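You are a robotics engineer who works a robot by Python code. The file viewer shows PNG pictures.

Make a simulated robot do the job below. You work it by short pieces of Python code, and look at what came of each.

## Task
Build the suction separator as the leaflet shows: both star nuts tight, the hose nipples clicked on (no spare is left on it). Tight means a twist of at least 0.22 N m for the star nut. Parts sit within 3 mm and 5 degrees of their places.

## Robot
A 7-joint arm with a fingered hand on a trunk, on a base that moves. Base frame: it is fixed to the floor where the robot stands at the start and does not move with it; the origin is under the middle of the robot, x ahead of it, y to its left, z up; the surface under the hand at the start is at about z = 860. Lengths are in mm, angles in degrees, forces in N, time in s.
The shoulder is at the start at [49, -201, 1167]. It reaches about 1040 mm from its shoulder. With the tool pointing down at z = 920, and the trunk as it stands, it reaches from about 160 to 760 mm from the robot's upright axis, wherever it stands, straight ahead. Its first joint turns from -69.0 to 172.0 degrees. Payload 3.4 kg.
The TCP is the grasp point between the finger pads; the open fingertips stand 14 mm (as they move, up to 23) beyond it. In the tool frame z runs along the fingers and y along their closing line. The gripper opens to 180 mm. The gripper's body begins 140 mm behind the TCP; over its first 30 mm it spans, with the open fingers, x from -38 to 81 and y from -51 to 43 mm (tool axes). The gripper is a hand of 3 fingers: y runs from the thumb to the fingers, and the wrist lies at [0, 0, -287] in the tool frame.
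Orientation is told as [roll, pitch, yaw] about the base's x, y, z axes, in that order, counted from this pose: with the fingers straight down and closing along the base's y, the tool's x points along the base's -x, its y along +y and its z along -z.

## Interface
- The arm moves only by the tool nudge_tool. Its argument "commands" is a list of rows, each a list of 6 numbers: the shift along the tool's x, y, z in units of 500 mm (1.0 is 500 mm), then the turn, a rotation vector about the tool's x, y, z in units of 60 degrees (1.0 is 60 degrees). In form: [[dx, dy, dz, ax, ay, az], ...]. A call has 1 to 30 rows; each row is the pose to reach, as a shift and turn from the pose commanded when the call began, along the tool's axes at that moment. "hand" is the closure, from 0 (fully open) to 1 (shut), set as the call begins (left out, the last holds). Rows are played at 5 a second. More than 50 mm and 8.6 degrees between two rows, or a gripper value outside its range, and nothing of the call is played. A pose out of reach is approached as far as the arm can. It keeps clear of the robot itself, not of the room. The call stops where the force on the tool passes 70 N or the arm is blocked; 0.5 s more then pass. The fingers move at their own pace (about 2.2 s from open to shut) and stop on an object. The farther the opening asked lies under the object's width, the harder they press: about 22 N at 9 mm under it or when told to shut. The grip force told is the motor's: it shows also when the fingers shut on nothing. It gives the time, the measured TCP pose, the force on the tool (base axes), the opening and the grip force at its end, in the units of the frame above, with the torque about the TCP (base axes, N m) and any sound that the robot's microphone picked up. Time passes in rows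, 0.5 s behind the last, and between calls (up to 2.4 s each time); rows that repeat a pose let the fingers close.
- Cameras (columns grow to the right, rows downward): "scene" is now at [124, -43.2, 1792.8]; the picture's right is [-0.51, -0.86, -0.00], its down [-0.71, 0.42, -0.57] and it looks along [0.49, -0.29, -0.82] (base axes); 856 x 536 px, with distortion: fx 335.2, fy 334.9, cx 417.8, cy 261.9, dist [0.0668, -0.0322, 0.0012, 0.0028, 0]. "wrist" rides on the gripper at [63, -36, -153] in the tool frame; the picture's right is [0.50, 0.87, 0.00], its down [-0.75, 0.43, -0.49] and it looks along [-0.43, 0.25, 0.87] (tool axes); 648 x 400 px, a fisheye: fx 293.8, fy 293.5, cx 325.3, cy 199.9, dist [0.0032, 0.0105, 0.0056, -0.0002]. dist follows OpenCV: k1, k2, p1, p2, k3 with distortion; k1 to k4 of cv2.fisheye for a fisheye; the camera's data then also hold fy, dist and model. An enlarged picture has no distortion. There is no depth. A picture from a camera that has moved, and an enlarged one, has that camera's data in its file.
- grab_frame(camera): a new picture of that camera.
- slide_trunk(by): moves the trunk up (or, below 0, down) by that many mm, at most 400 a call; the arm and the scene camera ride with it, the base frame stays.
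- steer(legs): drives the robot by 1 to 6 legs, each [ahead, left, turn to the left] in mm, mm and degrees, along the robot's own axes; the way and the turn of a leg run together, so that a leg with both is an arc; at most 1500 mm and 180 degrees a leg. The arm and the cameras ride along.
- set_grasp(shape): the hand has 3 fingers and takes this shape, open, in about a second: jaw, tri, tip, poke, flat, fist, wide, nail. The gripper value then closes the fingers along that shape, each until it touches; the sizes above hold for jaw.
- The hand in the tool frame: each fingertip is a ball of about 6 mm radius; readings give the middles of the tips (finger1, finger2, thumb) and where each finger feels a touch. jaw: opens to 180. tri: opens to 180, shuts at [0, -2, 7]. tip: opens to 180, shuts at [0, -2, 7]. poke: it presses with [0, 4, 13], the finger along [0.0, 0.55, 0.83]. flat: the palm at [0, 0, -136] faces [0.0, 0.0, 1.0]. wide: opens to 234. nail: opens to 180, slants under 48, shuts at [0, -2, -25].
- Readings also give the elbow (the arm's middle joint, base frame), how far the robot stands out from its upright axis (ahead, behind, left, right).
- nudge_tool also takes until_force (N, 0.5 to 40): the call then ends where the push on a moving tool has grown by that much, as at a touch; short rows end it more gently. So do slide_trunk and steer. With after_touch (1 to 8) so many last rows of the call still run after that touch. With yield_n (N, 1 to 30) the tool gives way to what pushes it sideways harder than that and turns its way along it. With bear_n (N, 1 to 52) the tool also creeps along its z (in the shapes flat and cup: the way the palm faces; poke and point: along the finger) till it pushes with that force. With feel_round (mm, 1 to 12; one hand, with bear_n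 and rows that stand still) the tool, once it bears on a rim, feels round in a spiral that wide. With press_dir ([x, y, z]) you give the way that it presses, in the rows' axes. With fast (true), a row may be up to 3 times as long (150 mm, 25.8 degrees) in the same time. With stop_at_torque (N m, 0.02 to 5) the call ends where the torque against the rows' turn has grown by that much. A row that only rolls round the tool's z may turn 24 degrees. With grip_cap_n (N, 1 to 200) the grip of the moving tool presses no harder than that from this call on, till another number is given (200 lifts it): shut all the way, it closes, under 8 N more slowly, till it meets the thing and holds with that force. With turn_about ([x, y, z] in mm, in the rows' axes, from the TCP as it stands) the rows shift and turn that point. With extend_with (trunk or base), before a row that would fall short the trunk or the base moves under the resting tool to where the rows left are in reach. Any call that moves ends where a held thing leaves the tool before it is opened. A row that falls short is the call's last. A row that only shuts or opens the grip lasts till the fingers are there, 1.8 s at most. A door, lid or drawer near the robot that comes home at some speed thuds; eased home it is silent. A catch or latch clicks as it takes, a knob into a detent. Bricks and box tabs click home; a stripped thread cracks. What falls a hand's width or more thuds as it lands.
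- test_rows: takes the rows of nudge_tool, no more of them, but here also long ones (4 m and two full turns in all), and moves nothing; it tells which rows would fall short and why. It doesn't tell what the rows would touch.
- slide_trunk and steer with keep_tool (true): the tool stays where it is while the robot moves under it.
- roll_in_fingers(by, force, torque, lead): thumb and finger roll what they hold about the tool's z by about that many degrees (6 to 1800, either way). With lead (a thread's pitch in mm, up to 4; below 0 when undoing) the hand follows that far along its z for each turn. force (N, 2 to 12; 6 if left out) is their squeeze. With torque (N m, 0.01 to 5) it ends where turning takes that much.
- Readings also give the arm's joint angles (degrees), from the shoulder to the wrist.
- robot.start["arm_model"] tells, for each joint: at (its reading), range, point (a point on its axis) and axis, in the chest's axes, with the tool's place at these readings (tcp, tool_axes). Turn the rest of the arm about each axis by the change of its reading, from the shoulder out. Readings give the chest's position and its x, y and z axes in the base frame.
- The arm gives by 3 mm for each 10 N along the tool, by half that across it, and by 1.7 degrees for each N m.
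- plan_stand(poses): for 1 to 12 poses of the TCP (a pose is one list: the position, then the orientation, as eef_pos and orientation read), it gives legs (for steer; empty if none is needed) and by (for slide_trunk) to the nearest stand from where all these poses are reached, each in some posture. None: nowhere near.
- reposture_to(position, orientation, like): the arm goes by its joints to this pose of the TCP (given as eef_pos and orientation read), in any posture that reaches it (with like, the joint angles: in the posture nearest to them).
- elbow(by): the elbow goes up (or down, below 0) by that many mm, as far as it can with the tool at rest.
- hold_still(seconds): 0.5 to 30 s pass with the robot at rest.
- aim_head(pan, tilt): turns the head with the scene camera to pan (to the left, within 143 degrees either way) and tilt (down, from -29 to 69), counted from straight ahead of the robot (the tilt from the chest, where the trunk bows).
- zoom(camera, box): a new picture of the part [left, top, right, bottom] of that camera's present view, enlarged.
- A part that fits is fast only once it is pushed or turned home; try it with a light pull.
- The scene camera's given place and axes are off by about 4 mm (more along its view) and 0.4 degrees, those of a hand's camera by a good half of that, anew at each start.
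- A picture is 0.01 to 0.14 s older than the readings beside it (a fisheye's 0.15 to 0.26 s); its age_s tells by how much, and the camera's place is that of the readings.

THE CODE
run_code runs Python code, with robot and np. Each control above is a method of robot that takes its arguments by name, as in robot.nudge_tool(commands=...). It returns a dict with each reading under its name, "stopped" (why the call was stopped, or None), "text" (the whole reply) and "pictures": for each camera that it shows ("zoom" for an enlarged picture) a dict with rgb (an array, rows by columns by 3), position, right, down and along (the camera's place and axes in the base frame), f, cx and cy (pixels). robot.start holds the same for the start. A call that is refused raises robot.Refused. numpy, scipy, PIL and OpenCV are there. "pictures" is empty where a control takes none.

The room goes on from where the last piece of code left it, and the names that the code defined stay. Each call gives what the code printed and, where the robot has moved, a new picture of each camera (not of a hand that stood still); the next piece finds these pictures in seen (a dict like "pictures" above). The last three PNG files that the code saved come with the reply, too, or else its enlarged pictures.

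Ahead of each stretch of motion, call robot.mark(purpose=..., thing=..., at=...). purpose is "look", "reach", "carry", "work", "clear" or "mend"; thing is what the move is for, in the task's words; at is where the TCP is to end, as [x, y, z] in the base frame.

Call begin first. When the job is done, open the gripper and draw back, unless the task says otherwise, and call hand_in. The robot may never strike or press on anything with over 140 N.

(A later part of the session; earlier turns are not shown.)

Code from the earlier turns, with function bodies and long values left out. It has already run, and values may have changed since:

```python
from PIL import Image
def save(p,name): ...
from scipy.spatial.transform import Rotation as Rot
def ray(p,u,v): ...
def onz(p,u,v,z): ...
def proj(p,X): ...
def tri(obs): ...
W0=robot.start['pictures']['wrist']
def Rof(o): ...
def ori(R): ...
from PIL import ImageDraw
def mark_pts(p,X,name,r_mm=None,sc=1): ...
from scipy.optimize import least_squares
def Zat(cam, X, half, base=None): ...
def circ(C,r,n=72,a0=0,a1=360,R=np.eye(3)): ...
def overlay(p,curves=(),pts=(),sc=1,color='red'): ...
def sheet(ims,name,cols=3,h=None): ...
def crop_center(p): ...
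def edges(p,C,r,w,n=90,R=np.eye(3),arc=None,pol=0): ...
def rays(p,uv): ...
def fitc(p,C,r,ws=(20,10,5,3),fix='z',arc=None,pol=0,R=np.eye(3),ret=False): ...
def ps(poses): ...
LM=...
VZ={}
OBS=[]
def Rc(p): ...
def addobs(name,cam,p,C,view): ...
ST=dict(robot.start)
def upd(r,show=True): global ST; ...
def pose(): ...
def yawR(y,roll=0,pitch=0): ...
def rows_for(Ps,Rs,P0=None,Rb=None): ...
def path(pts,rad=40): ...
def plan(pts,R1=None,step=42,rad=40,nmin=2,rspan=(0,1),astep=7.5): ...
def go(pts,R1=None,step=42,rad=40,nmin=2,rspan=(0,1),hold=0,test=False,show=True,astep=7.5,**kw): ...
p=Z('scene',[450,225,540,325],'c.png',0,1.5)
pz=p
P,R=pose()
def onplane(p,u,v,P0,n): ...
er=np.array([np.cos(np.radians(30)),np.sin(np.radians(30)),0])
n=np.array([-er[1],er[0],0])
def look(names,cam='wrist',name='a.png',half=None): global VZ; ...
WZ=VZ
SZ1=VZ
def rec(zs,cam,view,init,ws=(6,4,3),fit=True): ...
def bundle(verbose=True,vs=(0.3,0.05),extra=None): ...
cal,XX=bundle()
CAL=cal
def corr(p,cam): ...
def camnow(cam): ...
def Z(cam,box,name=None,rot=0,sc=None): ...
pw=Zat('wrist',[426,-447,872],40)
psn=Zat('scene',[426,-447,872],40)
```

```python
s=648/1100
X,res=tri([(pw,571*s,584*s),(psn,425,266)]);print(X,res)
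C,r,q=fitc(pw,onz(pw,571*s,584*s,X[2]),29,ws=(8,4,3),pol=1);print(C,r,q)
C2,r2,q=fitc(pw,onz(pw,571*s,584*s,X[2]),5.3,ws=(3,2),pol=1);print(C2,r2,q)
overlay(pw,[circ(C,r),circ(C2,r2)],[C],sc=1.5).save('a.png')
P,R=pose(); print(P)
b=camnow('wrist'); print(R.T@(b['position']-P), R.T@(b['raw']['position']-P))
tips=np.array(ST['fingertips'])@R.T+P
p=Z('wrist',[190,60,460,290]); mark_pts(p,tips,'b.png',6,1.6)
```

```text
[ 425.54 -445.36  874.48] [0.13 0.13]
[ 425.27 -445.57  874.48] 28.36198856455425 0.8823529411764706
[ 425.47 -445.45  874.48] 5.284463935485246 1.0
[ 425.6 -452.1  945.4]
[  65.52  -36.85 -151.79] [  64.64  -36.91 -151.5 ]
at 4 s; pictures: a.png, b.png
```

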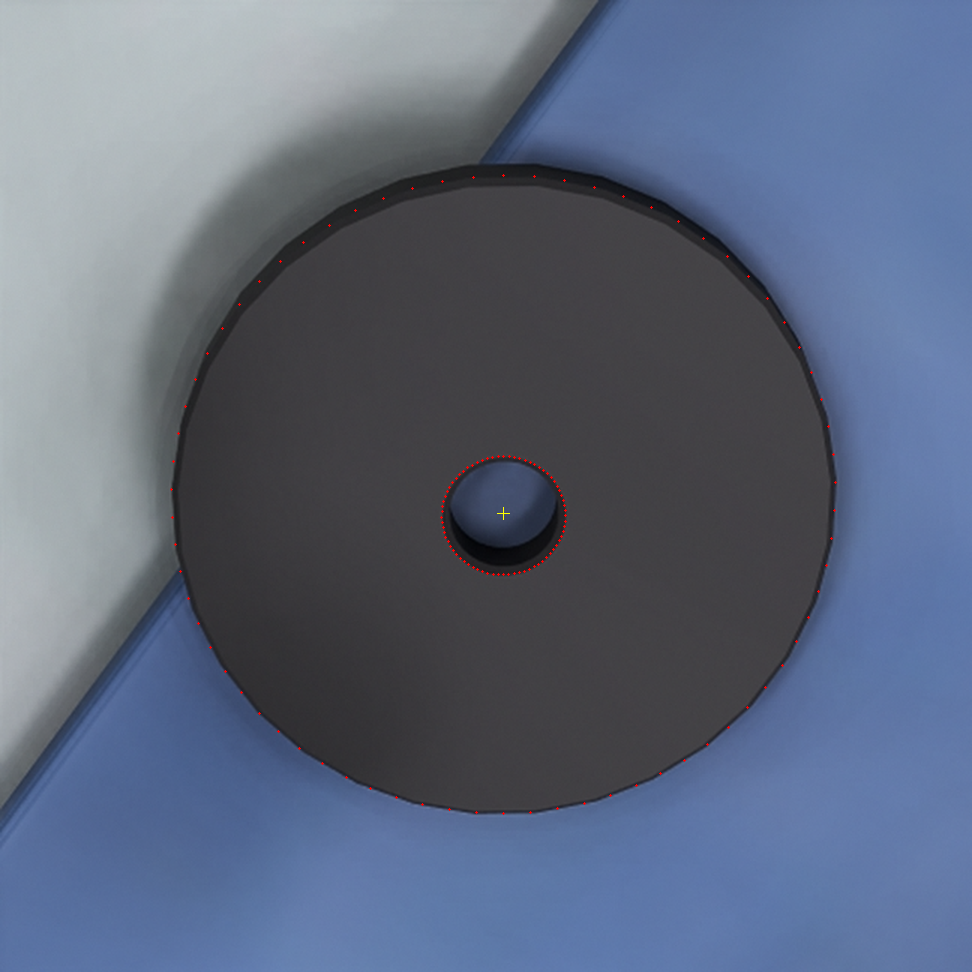

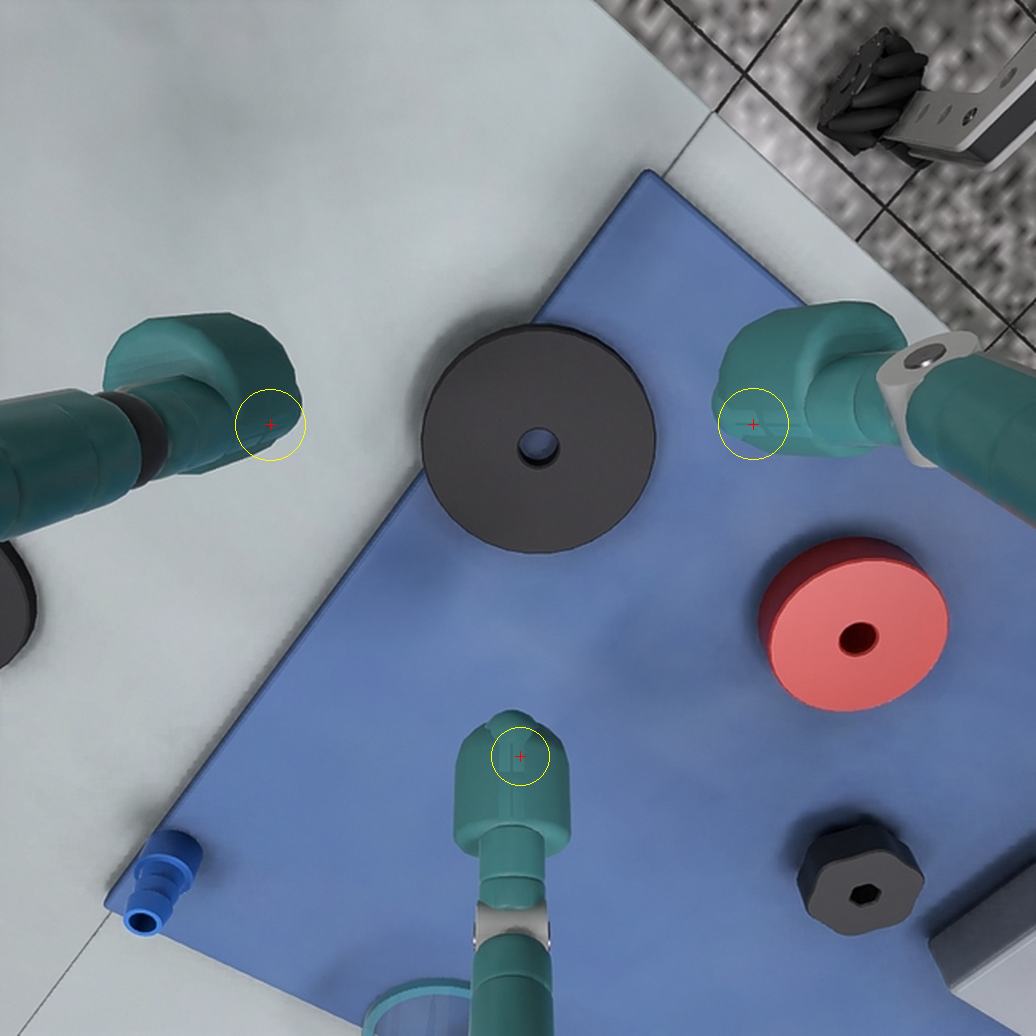

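```python
OFF=np.array([63,-36,-153.])
c30,s30=np.cos(np.radians(30)),.5
Wb=camnow('wrist'); M1=Rof(ST['orientation']).T@Rc(Wb['raw']); M0=Rof(robot.start['orientation']).T@Rc(W0)
print(np.round(M0,4),np.round(M1,4), np.degrees(Rot.from_matrix(M0.T@M1).as_rotvec()))
MOUNT=Rot.from_matrix([M0,M1]).mean().as_matrix()
LOG=[]
def cpose(b=None,show=True):
    b=b or camnow('wrist')
    R=Rc(b['raw'])@MOUNT.T; Pc=b['position']-R@OFF
    P,Re=pose(); LOG.append((ST['t'],P,Pc,ST['orientation'],ori(R),ST.get('joint angles')))
    if show: print('camTCP',Pc,'ori',ori(R),' cam-eef',Pc-P)
    return Pc,R
Pc,R=cpose()
P,_=pose()
tgt=np.array([425.4,-445.4,893])+(P-Pc)
robot.mark(purpose='reach',thing='gasket',at=[425.4,-445.4,883])
r=go([[tgt[0],tgt[1],925],tgt],yawR(0),step=22,hand=0.6)
Pc,R=cpose()
```

```text
[[ 0.5  -0.75 -0.43]
 [ 0.87  0.43  0.25]
 [ 0.   -0.49  0.87]] [[ 0.5  -0.75 -0.43]
 [ 0.87  0.44  0.25]
 [ 0.   -0.49  0.87]] [ 0.14  0.   -0.06]
camTCP [ 422.92 -453.05  944.1 ] ori [-0.05  0.05 -0.07]  cam-eef [-2.68 -0.95 -1.3 ]
t: 5.5
eef_pos: [428.1, -443.4, 895.9]
orientation: [0.0, 0.0, 0.0]
contact_force: [-0.7, -1.1, 0.0]
torque: [-0.01, -0.04, 0.0]
finger_gap: 72.3
grip_force: 0.0
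fingertips: [[36.8, 21.0, 7.0], [-36.7, 20.5, 7.3], [0.4, -42.8, 6.5]]
joint angles: [100.8, 88.9, -91.9, 128.3, 91.7, -92.7, -50.6]
joints allow a turn about the tool's z of: [220.0, -120.0]
robot x, y, heading: [-1.1, 1.8, 0.0]
chest position: [32.4, -7.4, 1168.1]
camTCP [ 425.76 -443.65  895.31] ori [-0.03 -0.03  0.06]  cam-eef [-2.34 -0.25 -0.59]
at 6 s; pictures: scene, wrist
```

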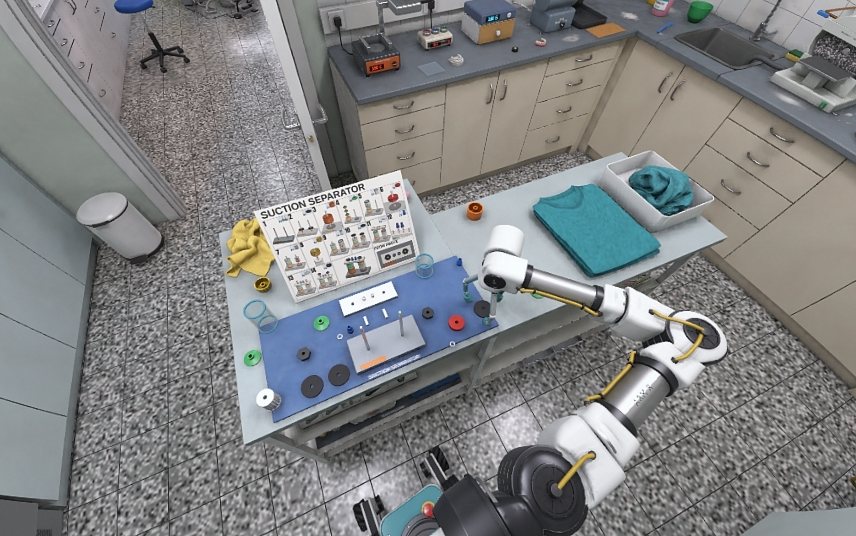

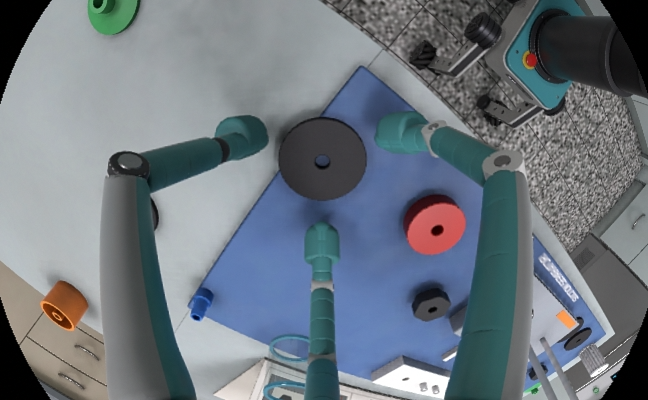

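```python
LM['g3']=(np.array([425.5,-445.4,874.5]),5.28)
addobs('g3','wrist',pw,C2,1); addobs('g3','scene',psn,onz(psn,425,266,874.5),1)
look(['g3','red','nip2','rodR','rodL','filt'])
rec(VZ,'wrist',2,dict(red=None,nip2=None),ws=(12,6,3))
C2,r2,q=fitc(VZ['g3'],LM['g3'][0],5.28,ws=(10,4,2),pol=1);print(C2,r2,q)
```

```text
rodR out [572.37 448.35]
rodL out [592.1  441.17]
red [ 426.97 -347.79  882.31] 22.77 0.99
nip2 [ 599.58 -477.67  898.06] 5.32 0.96
[ 425.46 -445.22  874.5 ] 5.308162728938964 1.0
at 6 s; pictures: a.png
```

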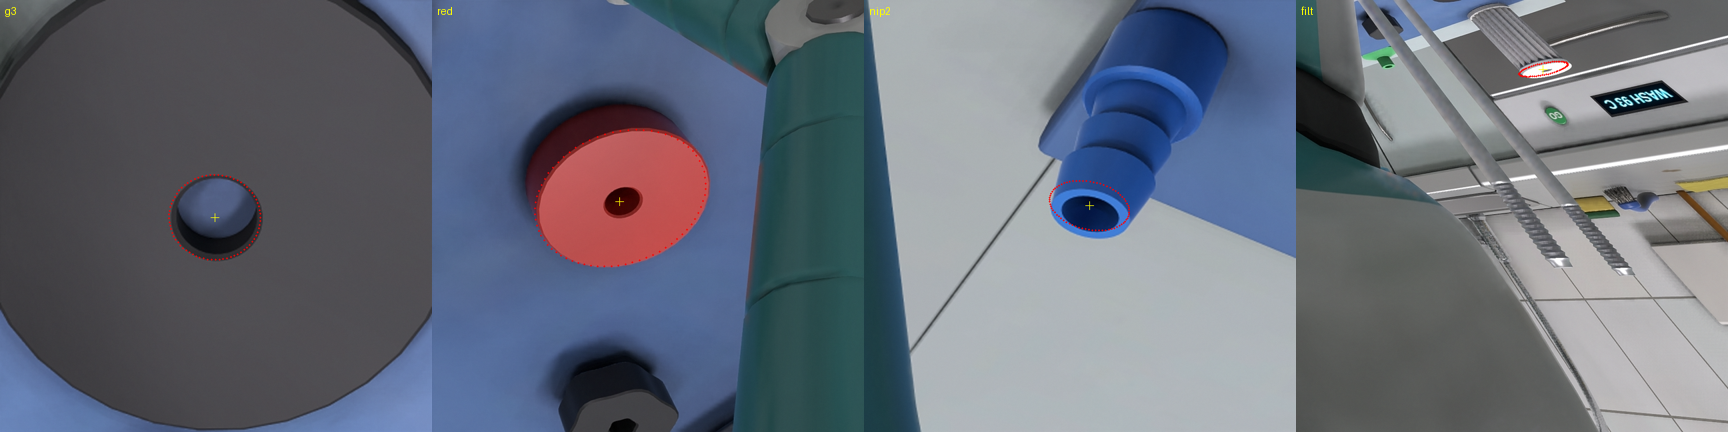

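```python
addobs('g3','wrist',VZ['g3'],C2,2)
def rel(ds,**kw):
    # list of base-frame displacements from the present commanded pose
    P,R=pose(); show=kw.pop('show',True)
    rows=[list(map(float,np.r_[R.T@np.array(d,float)/500,0,0,0])) for d in ds]
    return upd(robot.nudge_tool(commands=rows,**kw),show)
ds=[[-0.3,-1.6,-z] for z in [4,7,9,10.5,12,13.5,15,16.5,18,19.5,21]]
r=rel(ds,until_force=2)
Pc,R=cpose()
```

```text
t: 7.6
eef_pos: [427.3, -445.0, 882.3]
orientation: [0.0, 0.1, -0.1]
contact_force: [0.6, -1.2, 1.9]
torque: [0.05, -0.01, -0.01]
finger_gap: 71.7
grip_force: 0.0
fingertips: [[35.5, 21.3, 7.1], [-36.7, 21.3, 8.2], [0.4, -42.8, 6.5]]
touch: [[36.1, 21.3, 15.0], [-37.3, 21.7, 15.4], -]
joint angles: [99.3, 89.2, -92.6, 128.1, 90.4, -90.9, -51.0]
joints allow a turn about the tool's z of: [220.0, -120.0]
robot x, y, heading: [-1.1, 1.8, 0.0]
chest position: [32.2, -7.3, 1168.2]
stopped in row 8: the force on the tool changed by as much as was asked; the commanded pose now lies on the row's line, as far along as the tool got
camTCP [ 426.12 -447.53  881.57] ori [-0.01  0.11 -0.14]  cam-eef [-1.18 -2.53 -0.73]
at 8 s; pictures: scene, wrist
```

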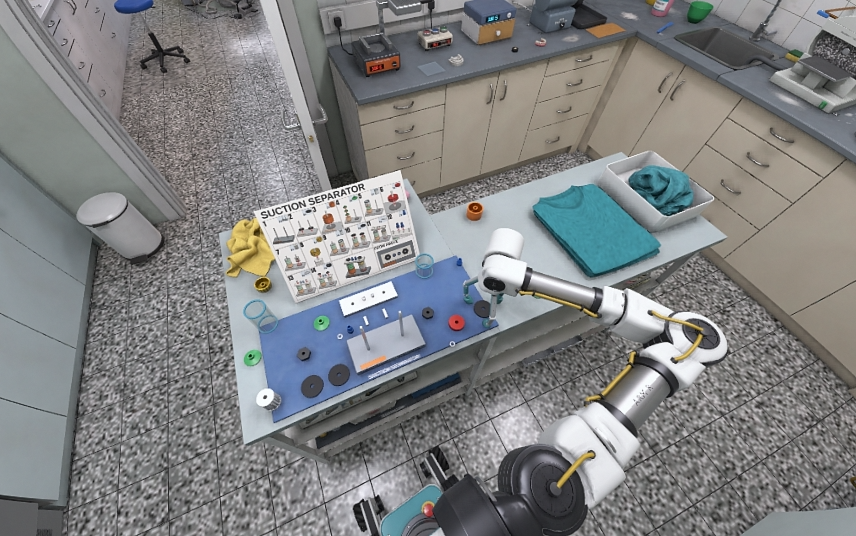

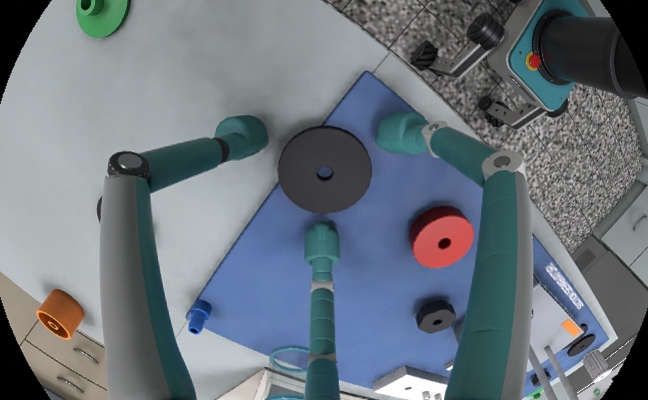

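```python
look(['g3','red','nip2'])
rec(VZ,'wrist',3,dict(red=None,nip2=None),ws=(20,10,6,3))
C2,r2,q=fitc(VZ['g3'],LM['g3'][0],5.28,ws=(25,10,4,2),pol=1);print(C2,r2,q)
addobs('g3','wrist',VZ['g3'],C2,3)
for i in range(3): 
    b=robot.grab_frame(camera='wrist'); print(b['pictures']['wrist']['position'],b['text'])
```

```text
red [ 428.41 -349.81  882.31] 22.68 0.99
nip2 [ 599.89 -479.84  898.06] 5.28 0.92
[ 426.66 -446.91  874.5 ] 5.293286027937967 1.0
[ 364.2 -483.4 1034.4] taken
[ 364.2 -483.4 1034.4] taken
[ 364.2 -483.4 1034.4] taken
at 8 s; pictures: a.png
```

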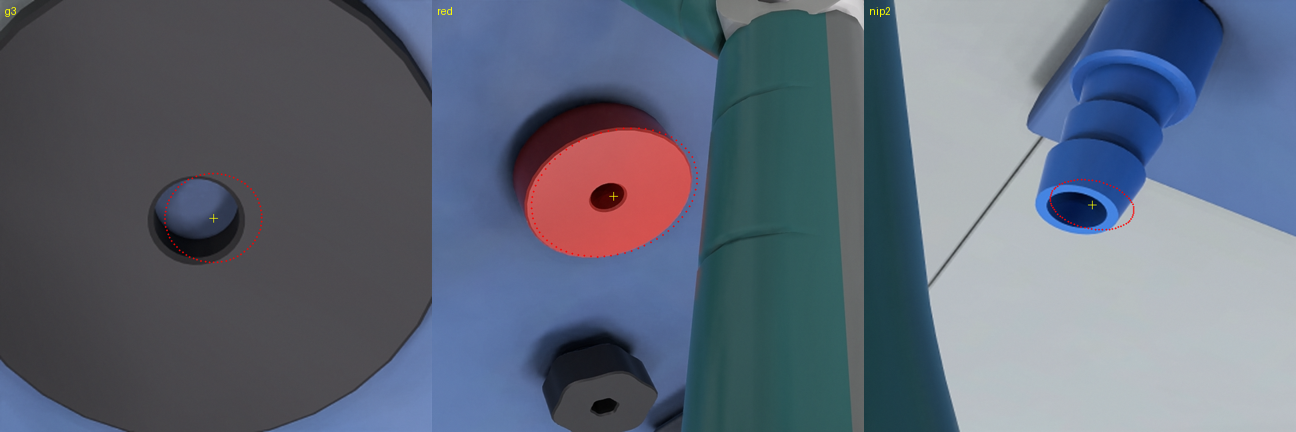

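```python
def fuse(pos,Rm,P,o):
    Rt=Rot.from_matrix([Rof(o),Rm@MOUNT.T]).mean().as_matrix()
    return 0.85*(P+Rt@OFF)+0.15*(pos-Rt@np.array([.5,-1.4,1.3])), Rt@MOUNT
vp={0:(np.array(robot.start['eef_pos']),robot.start['orientation']),1:(LOG[0][1],LOG[0][3]),2:(LOG[1][1],LOG[1][3]),3:(LOG[2][1],LOG[2][3])}
OBS_old=list(OBS)
OBS[:]=[(k,cam,*(fuse(pos,Rm,*vp[view]) if cam=='wrist' else (pos,Rm)),d,view) for k,cam,pos,Rm,d,view in OBS_old]
def corr(p,cam):
    pos,Rm=p['position'],Rc(p)
    if cam=='wrist': pos,Rm=fuse(pos,Rm,np.array(ST['eef_pos']),ST['orientation'])
    raw=dict(position=pos,right=Rm[:,0],down=Rm[:,1],along=Rm[:,2])
    q=dict(p); c=CAL[cam]; q['position']=pos+Rm@c[:3]; Rr=Rm@Rot.from_rotvec(np.radians(c[3:])).as_matrix()
    q['right'],q['down'],q['along']=Rr.T; q['raw']=raw; return q
def ex(X): return [(X['rodL'][2]-X['rodR'][2])/0.2,(X['washL'][2]-868.6)/1.0]
cal,XX=bundle(vs=(0.5,0.06),extra=ex)
```

```text
cost 4.6 wrist [ 0.37 -0.85  0.57 -0.07  0.11  0.2 ] +- [1.84 1.74 1.6  0.15 0.17 0.09] 
scene [-0.66 -0.97  5.85 -0.06 -0.29  0.01]
cone1 [631.99  -7.9  886.22] [2.81 2.23 2.53] [0.1, 0.1]
cone2 [636.44 193.28 878.94] [2.97 2.51 1.98] [0.0, 0.0]
cone3 [ 393.54 -629.62  877.98] [12.2  26.15 40.93] [0.0]
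filt [490.39 176.57 922.58] [2.67 2.22 1.53] [0.1, 0.2, 0.3, 0.3]
g3 [ 426.97 -444.55  874.84] [2.08 1.92 1.78] [0.1, 0.2, 0.5, 0.4]
nip1 [566.45 -71.44 898.36] [2.54 2.08 2.51] [0.0, 0.1]
nip2 [ 599.5  -476.19  898.85] [2.17 2.01 1.75] [0.2, 0.3, 0.5, 0.4]
red [ 428.01 -347.78  882.69] [2.11 1.94 1.56] [0.4, 0.4, 0.5, 0.2, 0.1]
rodL [ 480.92  -92.08 1039.48] [2.11 1.93 1.45] [0.1, 0.2, 0.1, 0.2]
rodR [ 468.52 -191.28 1039.5 ] [2.02 1.92 1.45] [0.3, 0.4, 0.3, 0.2]
washL [566.86 -38.03 868.93] [2.59 2.11 0.95] [0.2, 0.5]
washR [ 384.49 -305.55  865.39] [12.31 12.3  43.46] [0.1, 0.1]
('scene', 0) [ 0.03  0.04  0.06 -0.   -0.    0.  ]
('scene', 1) [-0.04 -0.05 -0.02 -0.   -0.01 -0.  ]
('wrist', 0) [ 0.16  0.01  0.14 -0.02 -0.    0.02]
('wrist', 1) [-0.09 -0.24 -0.33  0.02  0.01 -0.04]
('wrist', 2) [ 0.03  0.21  0.39  0.   -0.01  0.05]
('wrist', 3) [-0.08 -0.03 -0.17 -0.01  0.01 -0.03]
at 8 s; pictures: none, as the robot has not moved
```

```python
CAL=cal
for k in XX:
    if k not in('cone3','washR'): LM[k]=(XX[k],LM[k][1])
r=rel([[0,0,0.8]]*4,hand=0.78,grip_cap_n=8)
```

```text
t: 9.1
eef_pos: [426.4, -443.2, 885.8]
orientation: [-0.1, -0.1, 0.0]
contact_force: [-0.7, -0.1, 6.1]
mean force: [-0.16, -0.14, 5.02]
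torque: [0.0, -0.02, 0.03]
finger_gap: 45.7
grip_force: 7.5
fingertips: [[24.0, 14.2, 6.7], [-23.0, 13.7, 6.6], [0.4, -26.3, 6.2]]
touch: [[23.0, 15.4, 12.4], [-24.6, 14.1, 12.4], [-2.1, -27.0, 12.4]]
joint angles: [99.4, 89.2, -92.3, 128.4, 90.5, -91.3, -50.8]
joints allow a turn about the tool's z of: [220.0, -120.0]
robot x, y, heading: [-1.1, 1.8, 0.0]
chest position: [31.4, -7.1, 1168.9]
at 9 s; pictures: scene, wrist
```

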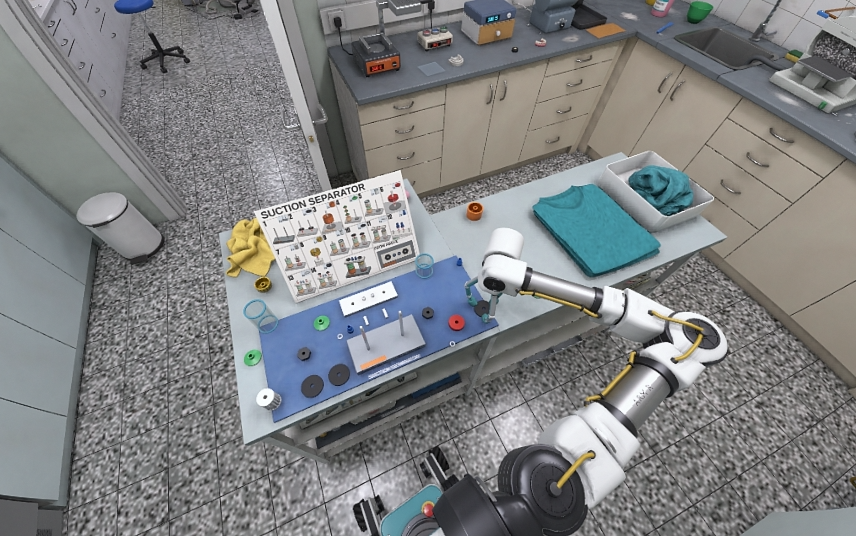

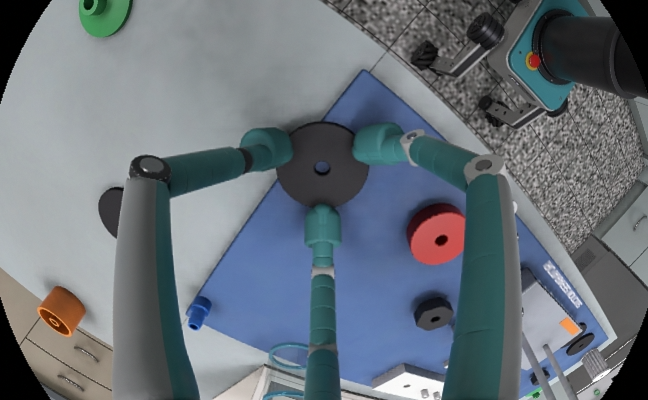

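```python
robot.mark(purpose='mend',thing='gasket',at=[427,-444.6,881.5])
r=rel([[0,0,3],[0,0,3],[0,0,1],[0,0,-1],[0,0,-2],[0,0,-2]],hand=0.625)
look(['g3'])
C2,r2,q=fitc(VZ['g3'],LM['g3'][0],5.28,ws=(25,10,4,2),pol=1);print(C2,r2,q)
```

```text
t: 10.4
eef_pos: [425.9, -444.0, 881.4]
orientation: [0.0, -0.1, 0.0]
contact_force: [-0.3, 0.6, 3.3]
torque: [0.13, 0.0, 0.0]
finger_gap: 68.0
grip_force: 0.0
fingertips: [[34.7, 21.1, 7.0], [-35.3, 19.1, 6.6], [0.3, -40.2, 7.2]]
touch: [[36.4, 20.5, 14.2], [-35.0, 21.1, 13.2], -]
joint angles: [99.0, 89.3, -92.4, 128.3, 90.3, -90.8, -50.9]
joints allow a turn about the tool's z of: [220.0, -120.0]
robot x, y, heading: [-1.0, 1.8, 0.0]
chest position: [31.6, -7.3, 1168.9]
[ 424.43 -445.61  874.84] 5.245879600892575 1.0
at 10 s; pictures: scene, wrist, a.png
```

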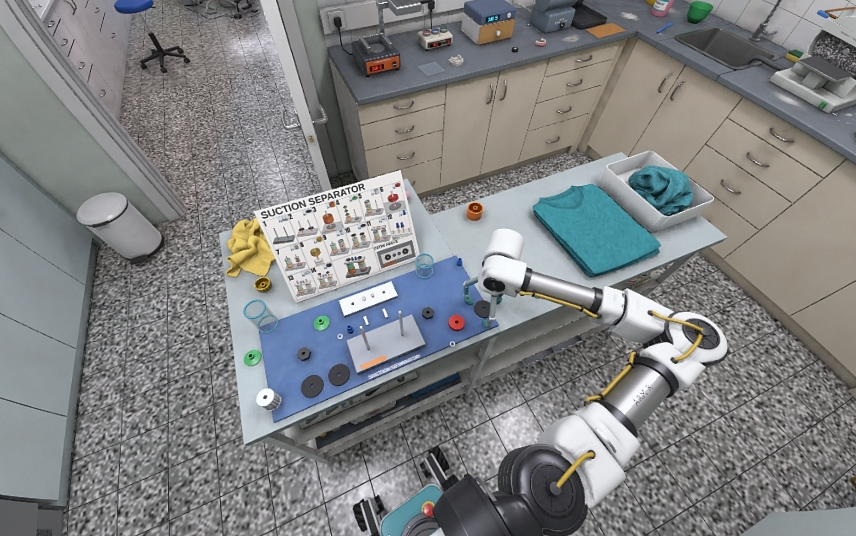

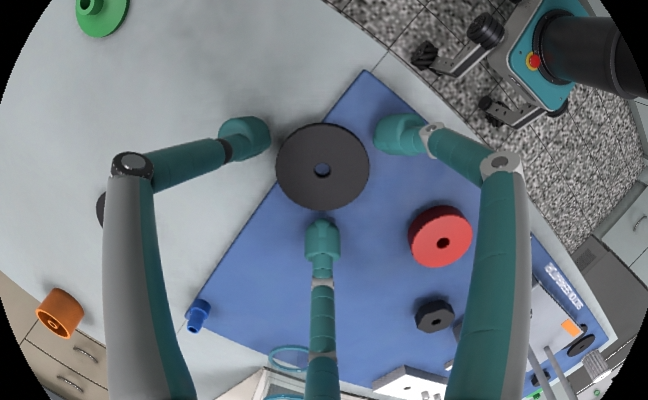

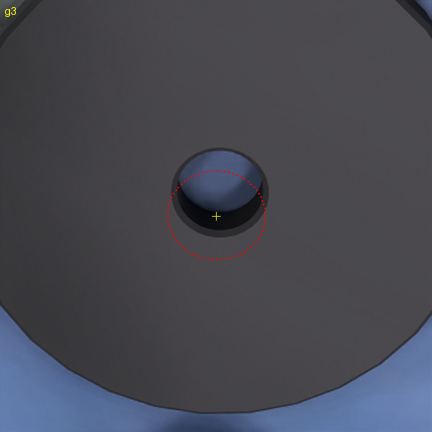

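```python
r=rel([[0,0,-0.2]]*4,hand=0.708,grip_cap_n=8)
```

```text
t: 12.4
eef_pos: [425.9, -444.0, 881.9]
orientation: [0.1, 0.0, 0.0]
contact_force: [0.6, 1.2, 6.1]
mean force: [-0.12, 0.85, 5.04]
torque: [0.12, 0.11, -0.01]
finger_gap: 52.9
grip_force: 0.0
fingertips: [[28.3, 15.5, 8.8], [-28.4, 17.5, 7.4], [0.3, -33.3, 8.6]]
touch: [[27.8, 16.5, 12.9], [-25.7, 15.8, 10.7], -]
joint angles: [99.0, 89.2, -92.4, 128.1, 90.5, -90.8, -51.1]
joints allow a turn about the tool's z of: [220.0, -120.0]
robot x, y, heading: [-1.1, 1.8, 0.0]
chest position: [31.4, -6.7, 1168.9]
at 12 s; pictures: scene, wrist
```

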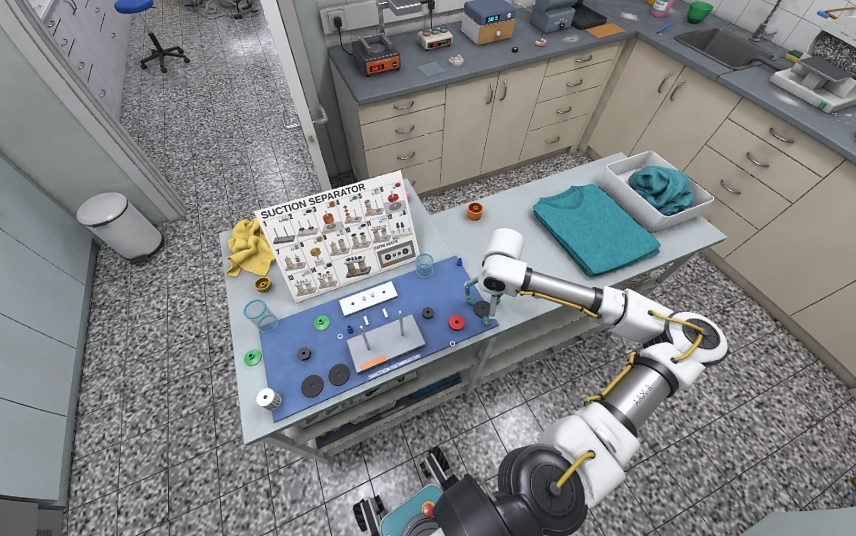

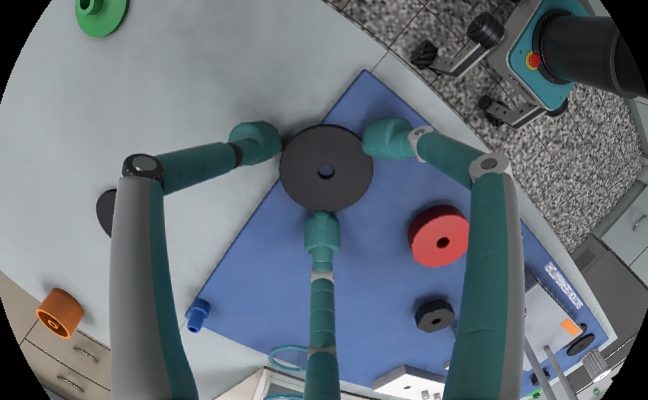

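```python
P,R=pose(); tips=np.array(ST['fingertips'])@R.T+P
p=Z('wrist',[240,100,410,260]); mark_pts(p,tips,'a.png',6,1.7)
p=Zat('scene',P,45); mark_pts(p,tips,'b.png',6,1.5)
p=Z('wrist',[245,120,305,180],'c.png')
```

```text
at 12 s; pictures: a.png, b.png, c.png
```

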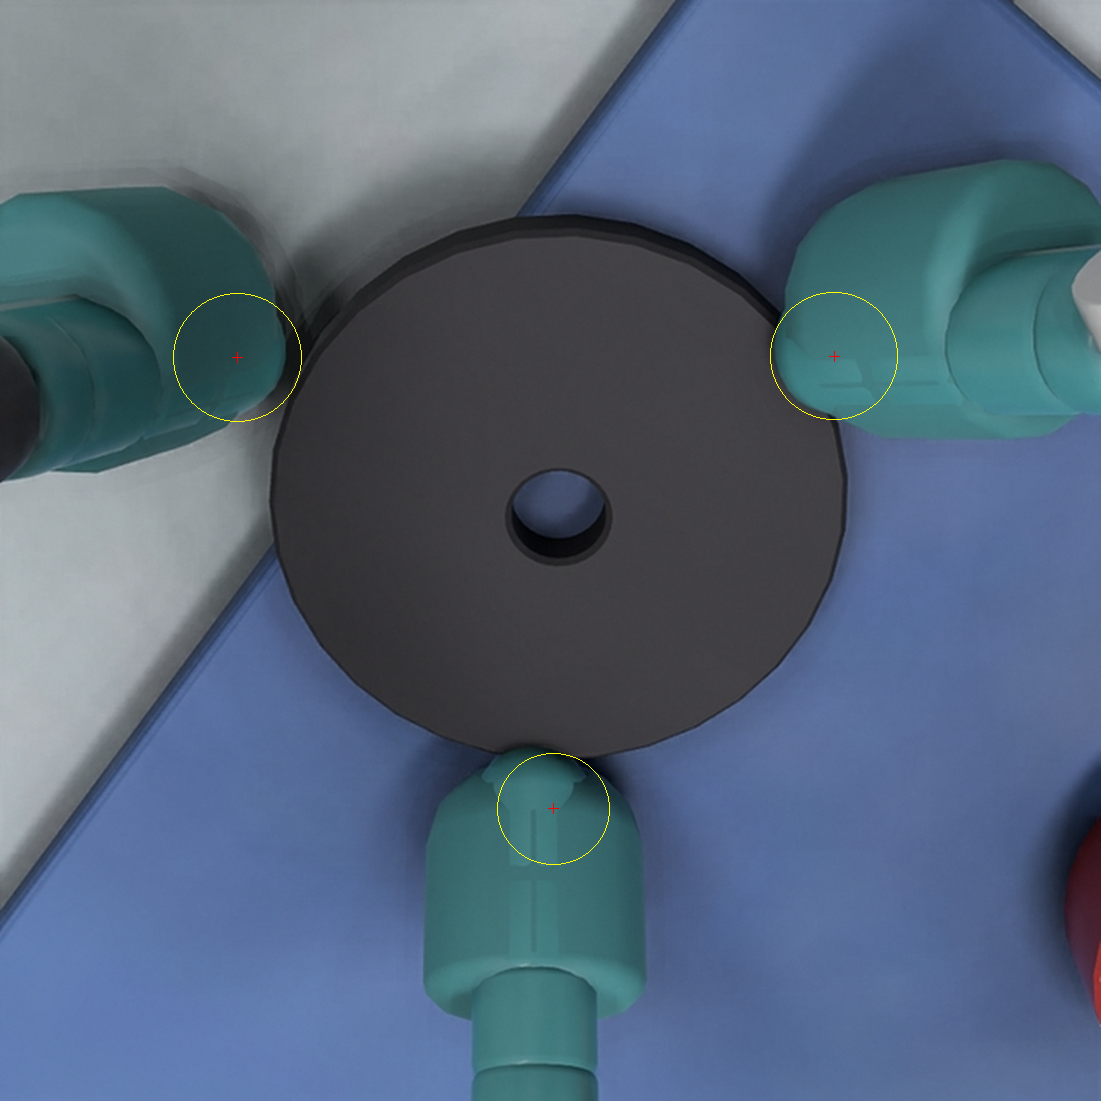

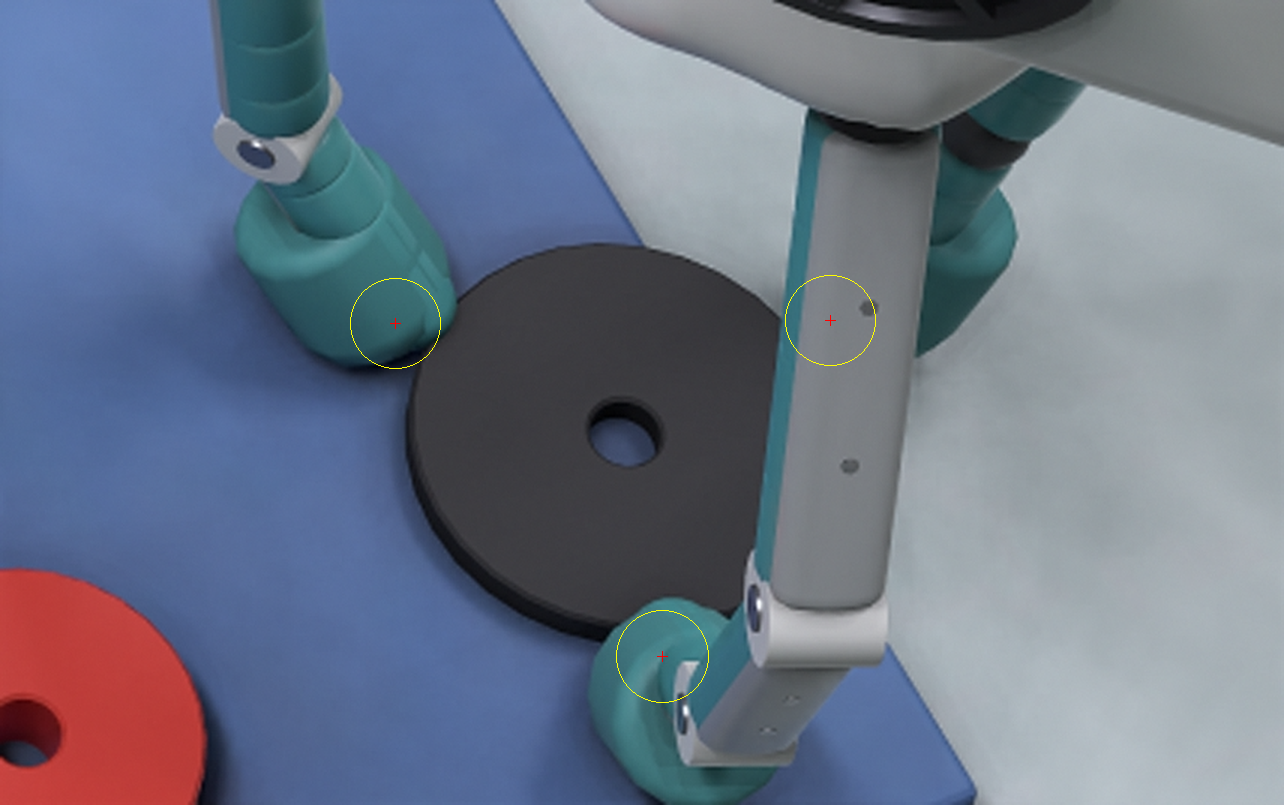

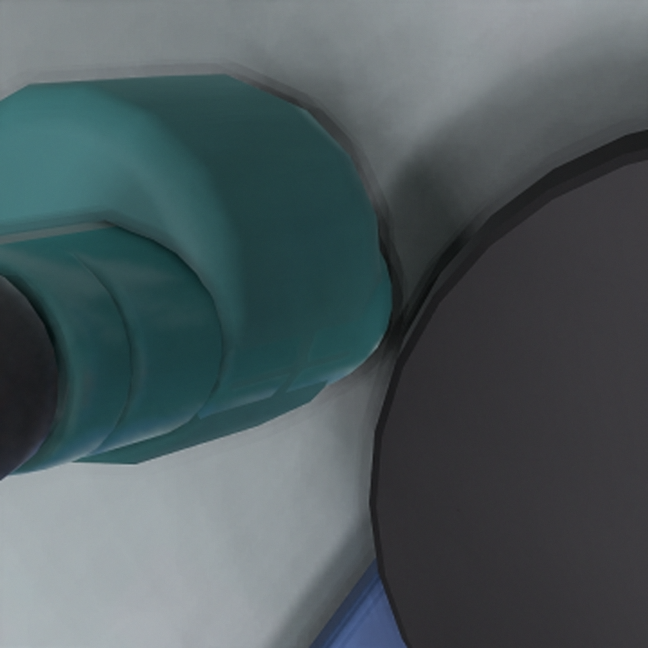

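```python
pw=Z('wrist',[240,100,410,260]); psn=Zat('scene',P,45)
Xg,rs=tri([(pw,559/1.7,517/1.7),(psn,625/1.5,430/1.5)]);print(Xg,rs)
p1=Z('wrist',[295,195,350,250],'a.png',0,1.5)
p2=Zat('scene',tips[1]+[0,0,8],20); Image.fromarray(p2['rgb']).resize((1284,805),Image.LANCZOS).save('b.png')
p3=Z('wrist',[350,110,410,170],'c.png',0,1.5)
C,r,q=fitc(pw,onz(pw,559/1.7,517/1.7,873.6),28.4,ws=(6,4,2),pol=1);print(C,r,q)
C,r,q=fitc(pw,onz(pw,559/1.7,517/1.7,873.6),5.3,ws=(4,2),pol=1);print(C,r,q,P)
```

```text
[ 425.09 -443.09  874.71] [0.79 0.79]
[ 424.52 -442.99  873.6 ] 28.39107174648842 0.9354838709677419
[ 424.7 -442.9  873.6] 5.310389136069124 1.0 [ 425.9 -444.   881.9]
at 12 s; pictures: a.png, b.png, c.png
```

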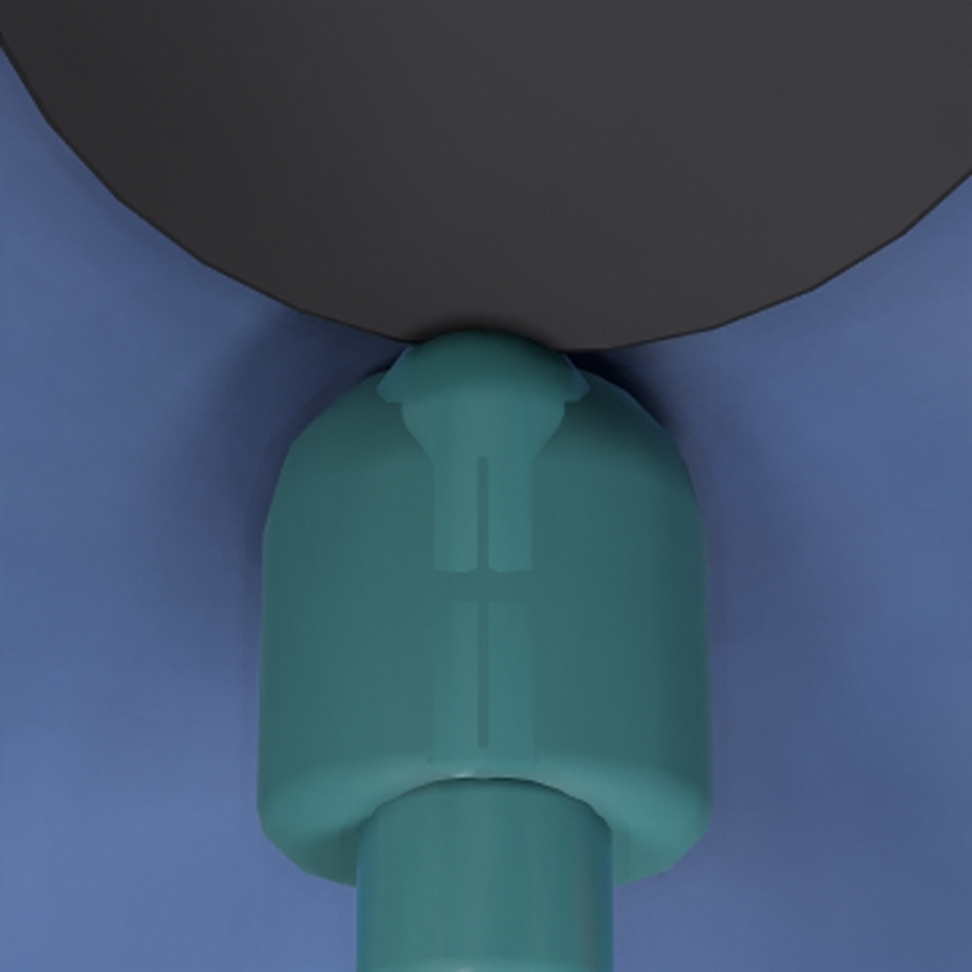

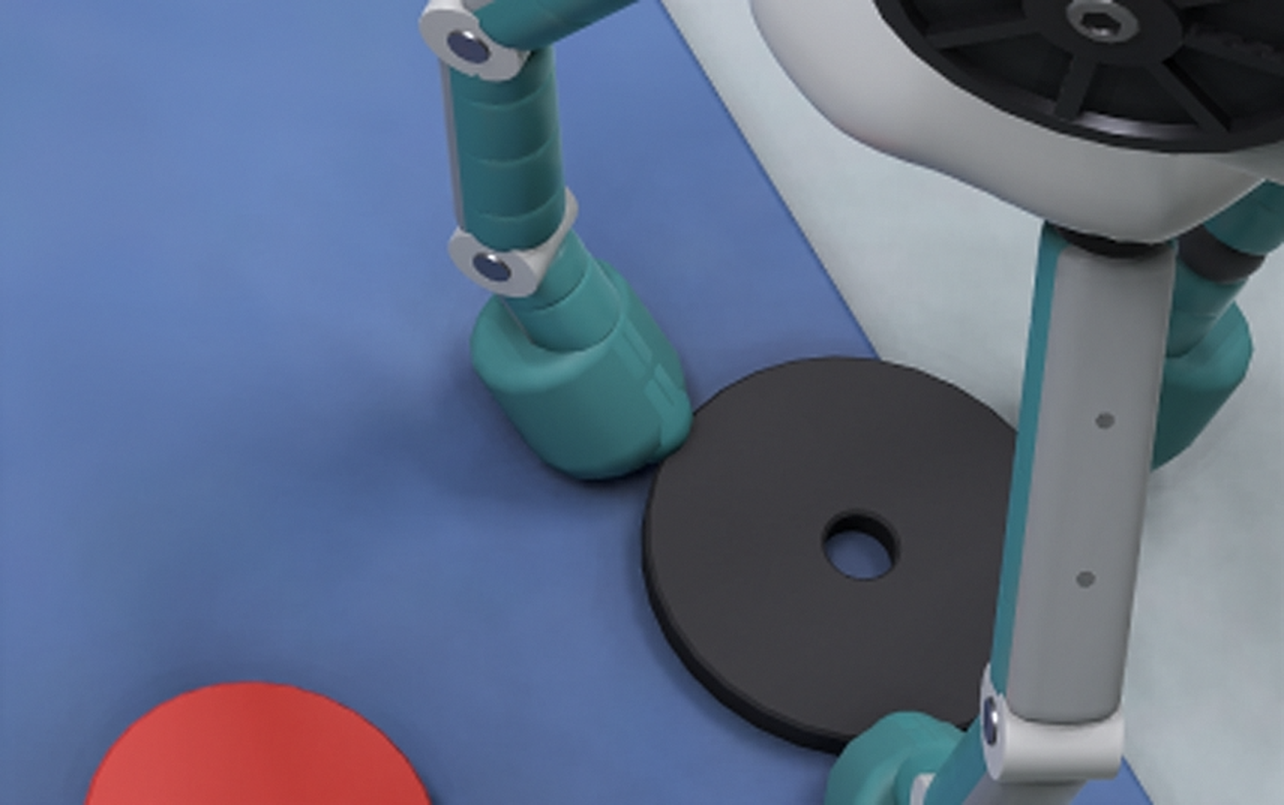

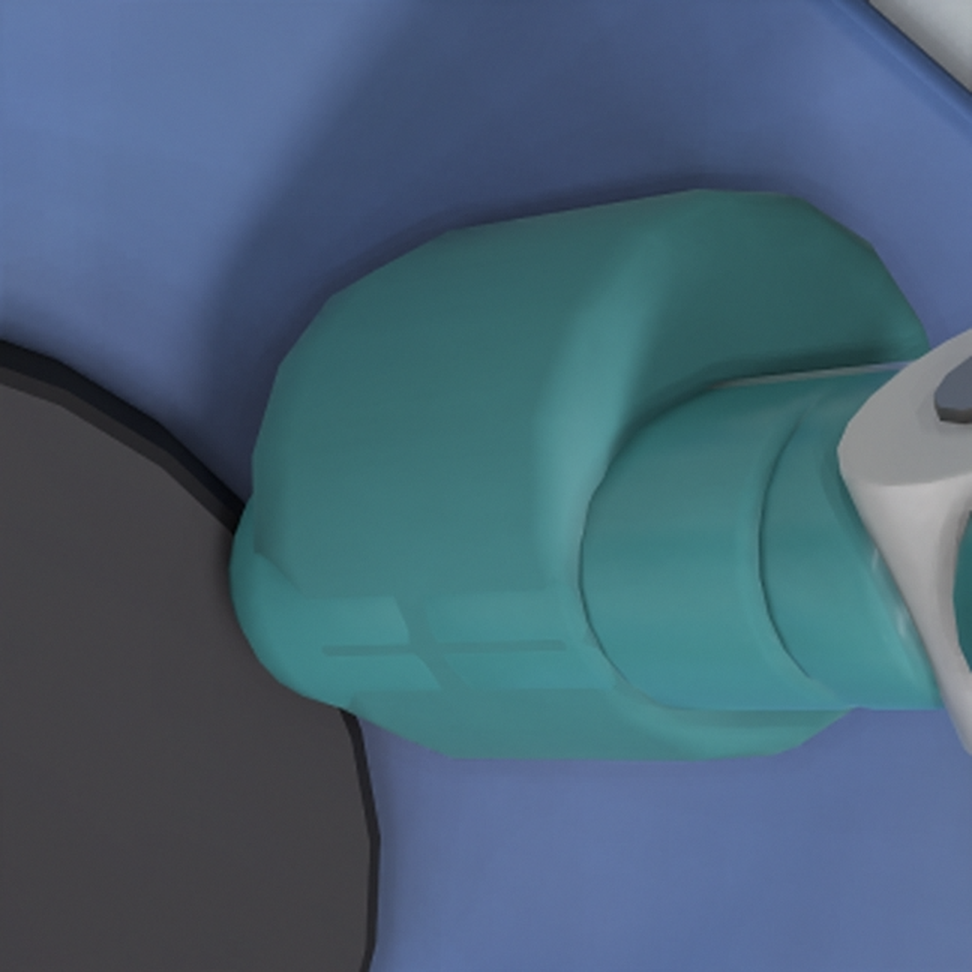

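```python
r=rel([[0,0,-0.3]]*3,hand=0.73,grip_cap_n=8)
P,R=pose(); tips=np.array(ST['fingertips'])@R.T+P
p=Z('wrist',[240,100,410,260]); mark_pts(p,tips,'a.png',6,1.5)
```

```text
t: 13.5
eef_pos: [426.0, -443.9, 881.4]
orientation: [0.0, 0.0, -0.1]
contact_force: [-1.0, 1.1, 5.4]
mean force: [-0.83, 1.74, 4.75]
torque: [0.02, 0.03, 0.03]
finger_gap: 50.4
grip_force: 5.0
fingertips: [[27.5, 15.5, 6.4], [-28.6, 16.0, 7.3], [-0.2, -28.9, 6.8]]
touch: [[25.6, 15.2, 8.7], [-25.3, 14.7, 8.1], [-1.5, -25.6, 7.7]]
joint angles: [99.0, 89.2, -92.4, 128.2, 90.3, -90.8, -51.0]
joints allow a turn about the tool's z of: [220.0, -120.0]
robot x, y, heading: [-1.1, 1.8, 0.0]
chest position: [31.4, -6.7, 1168.9]
at 14 s; pictures: scene, wrist, a.png
```

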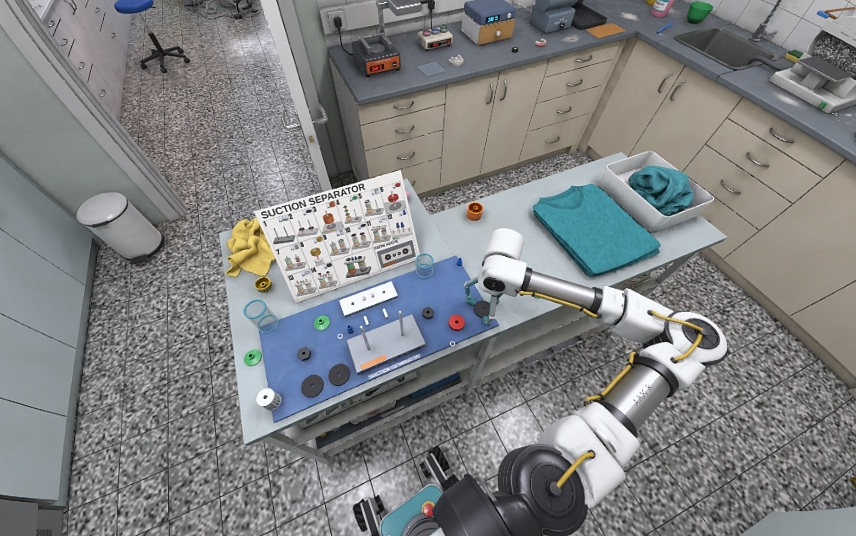

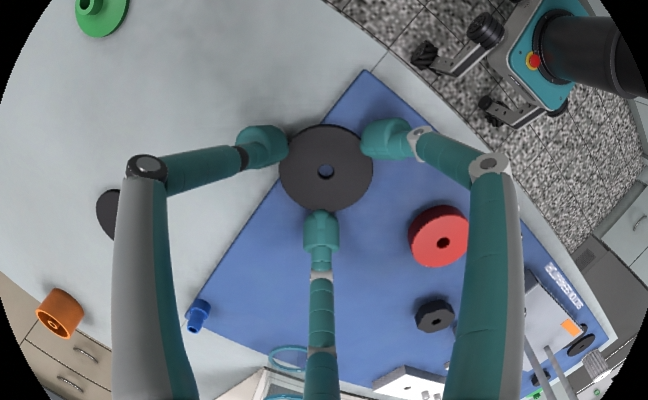

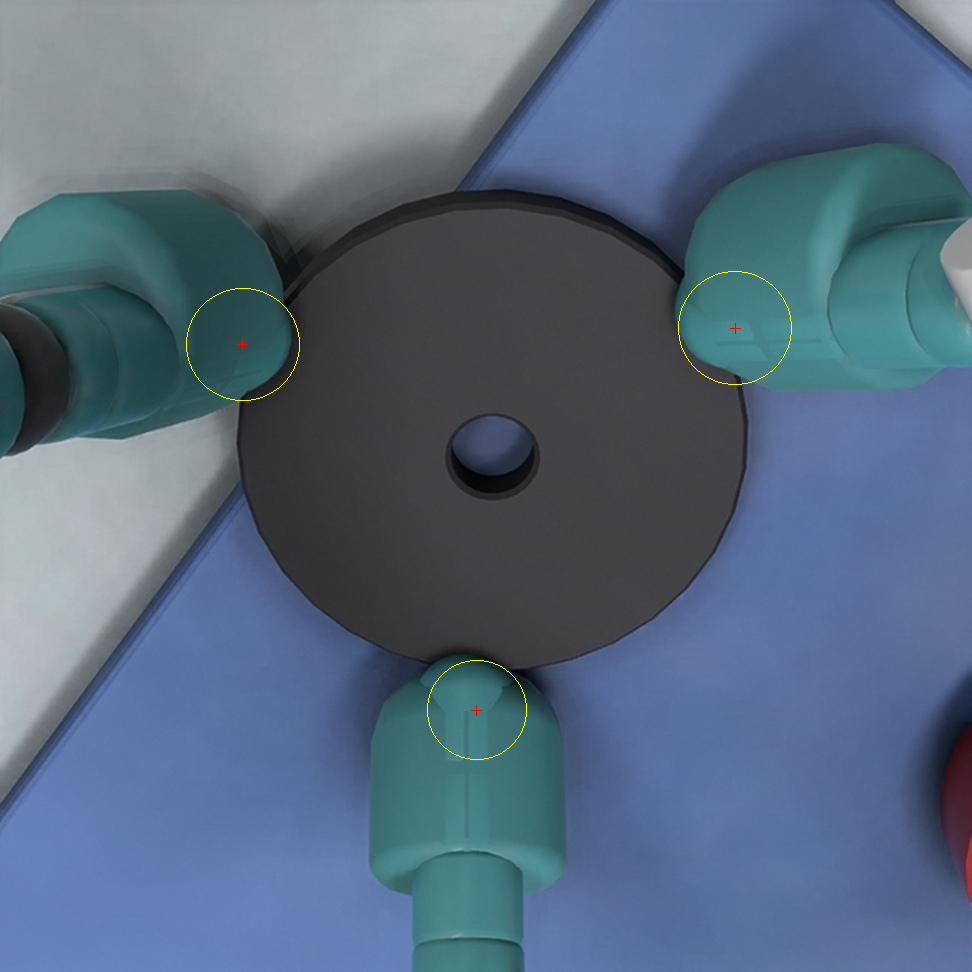

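```python
robot.mark(purpose='carry',thing='gasket',at=[468.5,-191.3,1060])
r=rel([[0,0,z] for z in (3,8,16,24)])
P,R=pose(); tips=np.array(ST['fingertips'])@R.T+P
p=Z('wrist',[240,100,410,260]); mark_pts(p,tips,'a.png',6,1.5)
```

```text
t: 15.3
eef_pos: [426.3, -445.4, 904.4]
orientation: [0.0, 0.0, -0.1]
contact_force: [-0.3, -0.8, 0.6]
torque: [-0.01, -0.02, -0.01]
finger_gap: 47.4
grip_force: 0.2
fingertips: [[27.3, 15.6, 7.6], [-26.5, 15.0, 7.2], [0.4, -30.8, 8.2]]
joint angles: [100.4, 89.1, -90.0, 128.2, 92.7, -93.8, -50.8]
joints allow a turn about the tool's z of: [220.0, -120.0]
robot x, y, heading: [-1.1, 1.8, 0.0]
chest position: [30.6, -7.1, 1167.6]
stopped in row 4: the held thing left the tool; the commanded pose is now the measured one
at 15 s; pictures: scene, wrist, a.png
```

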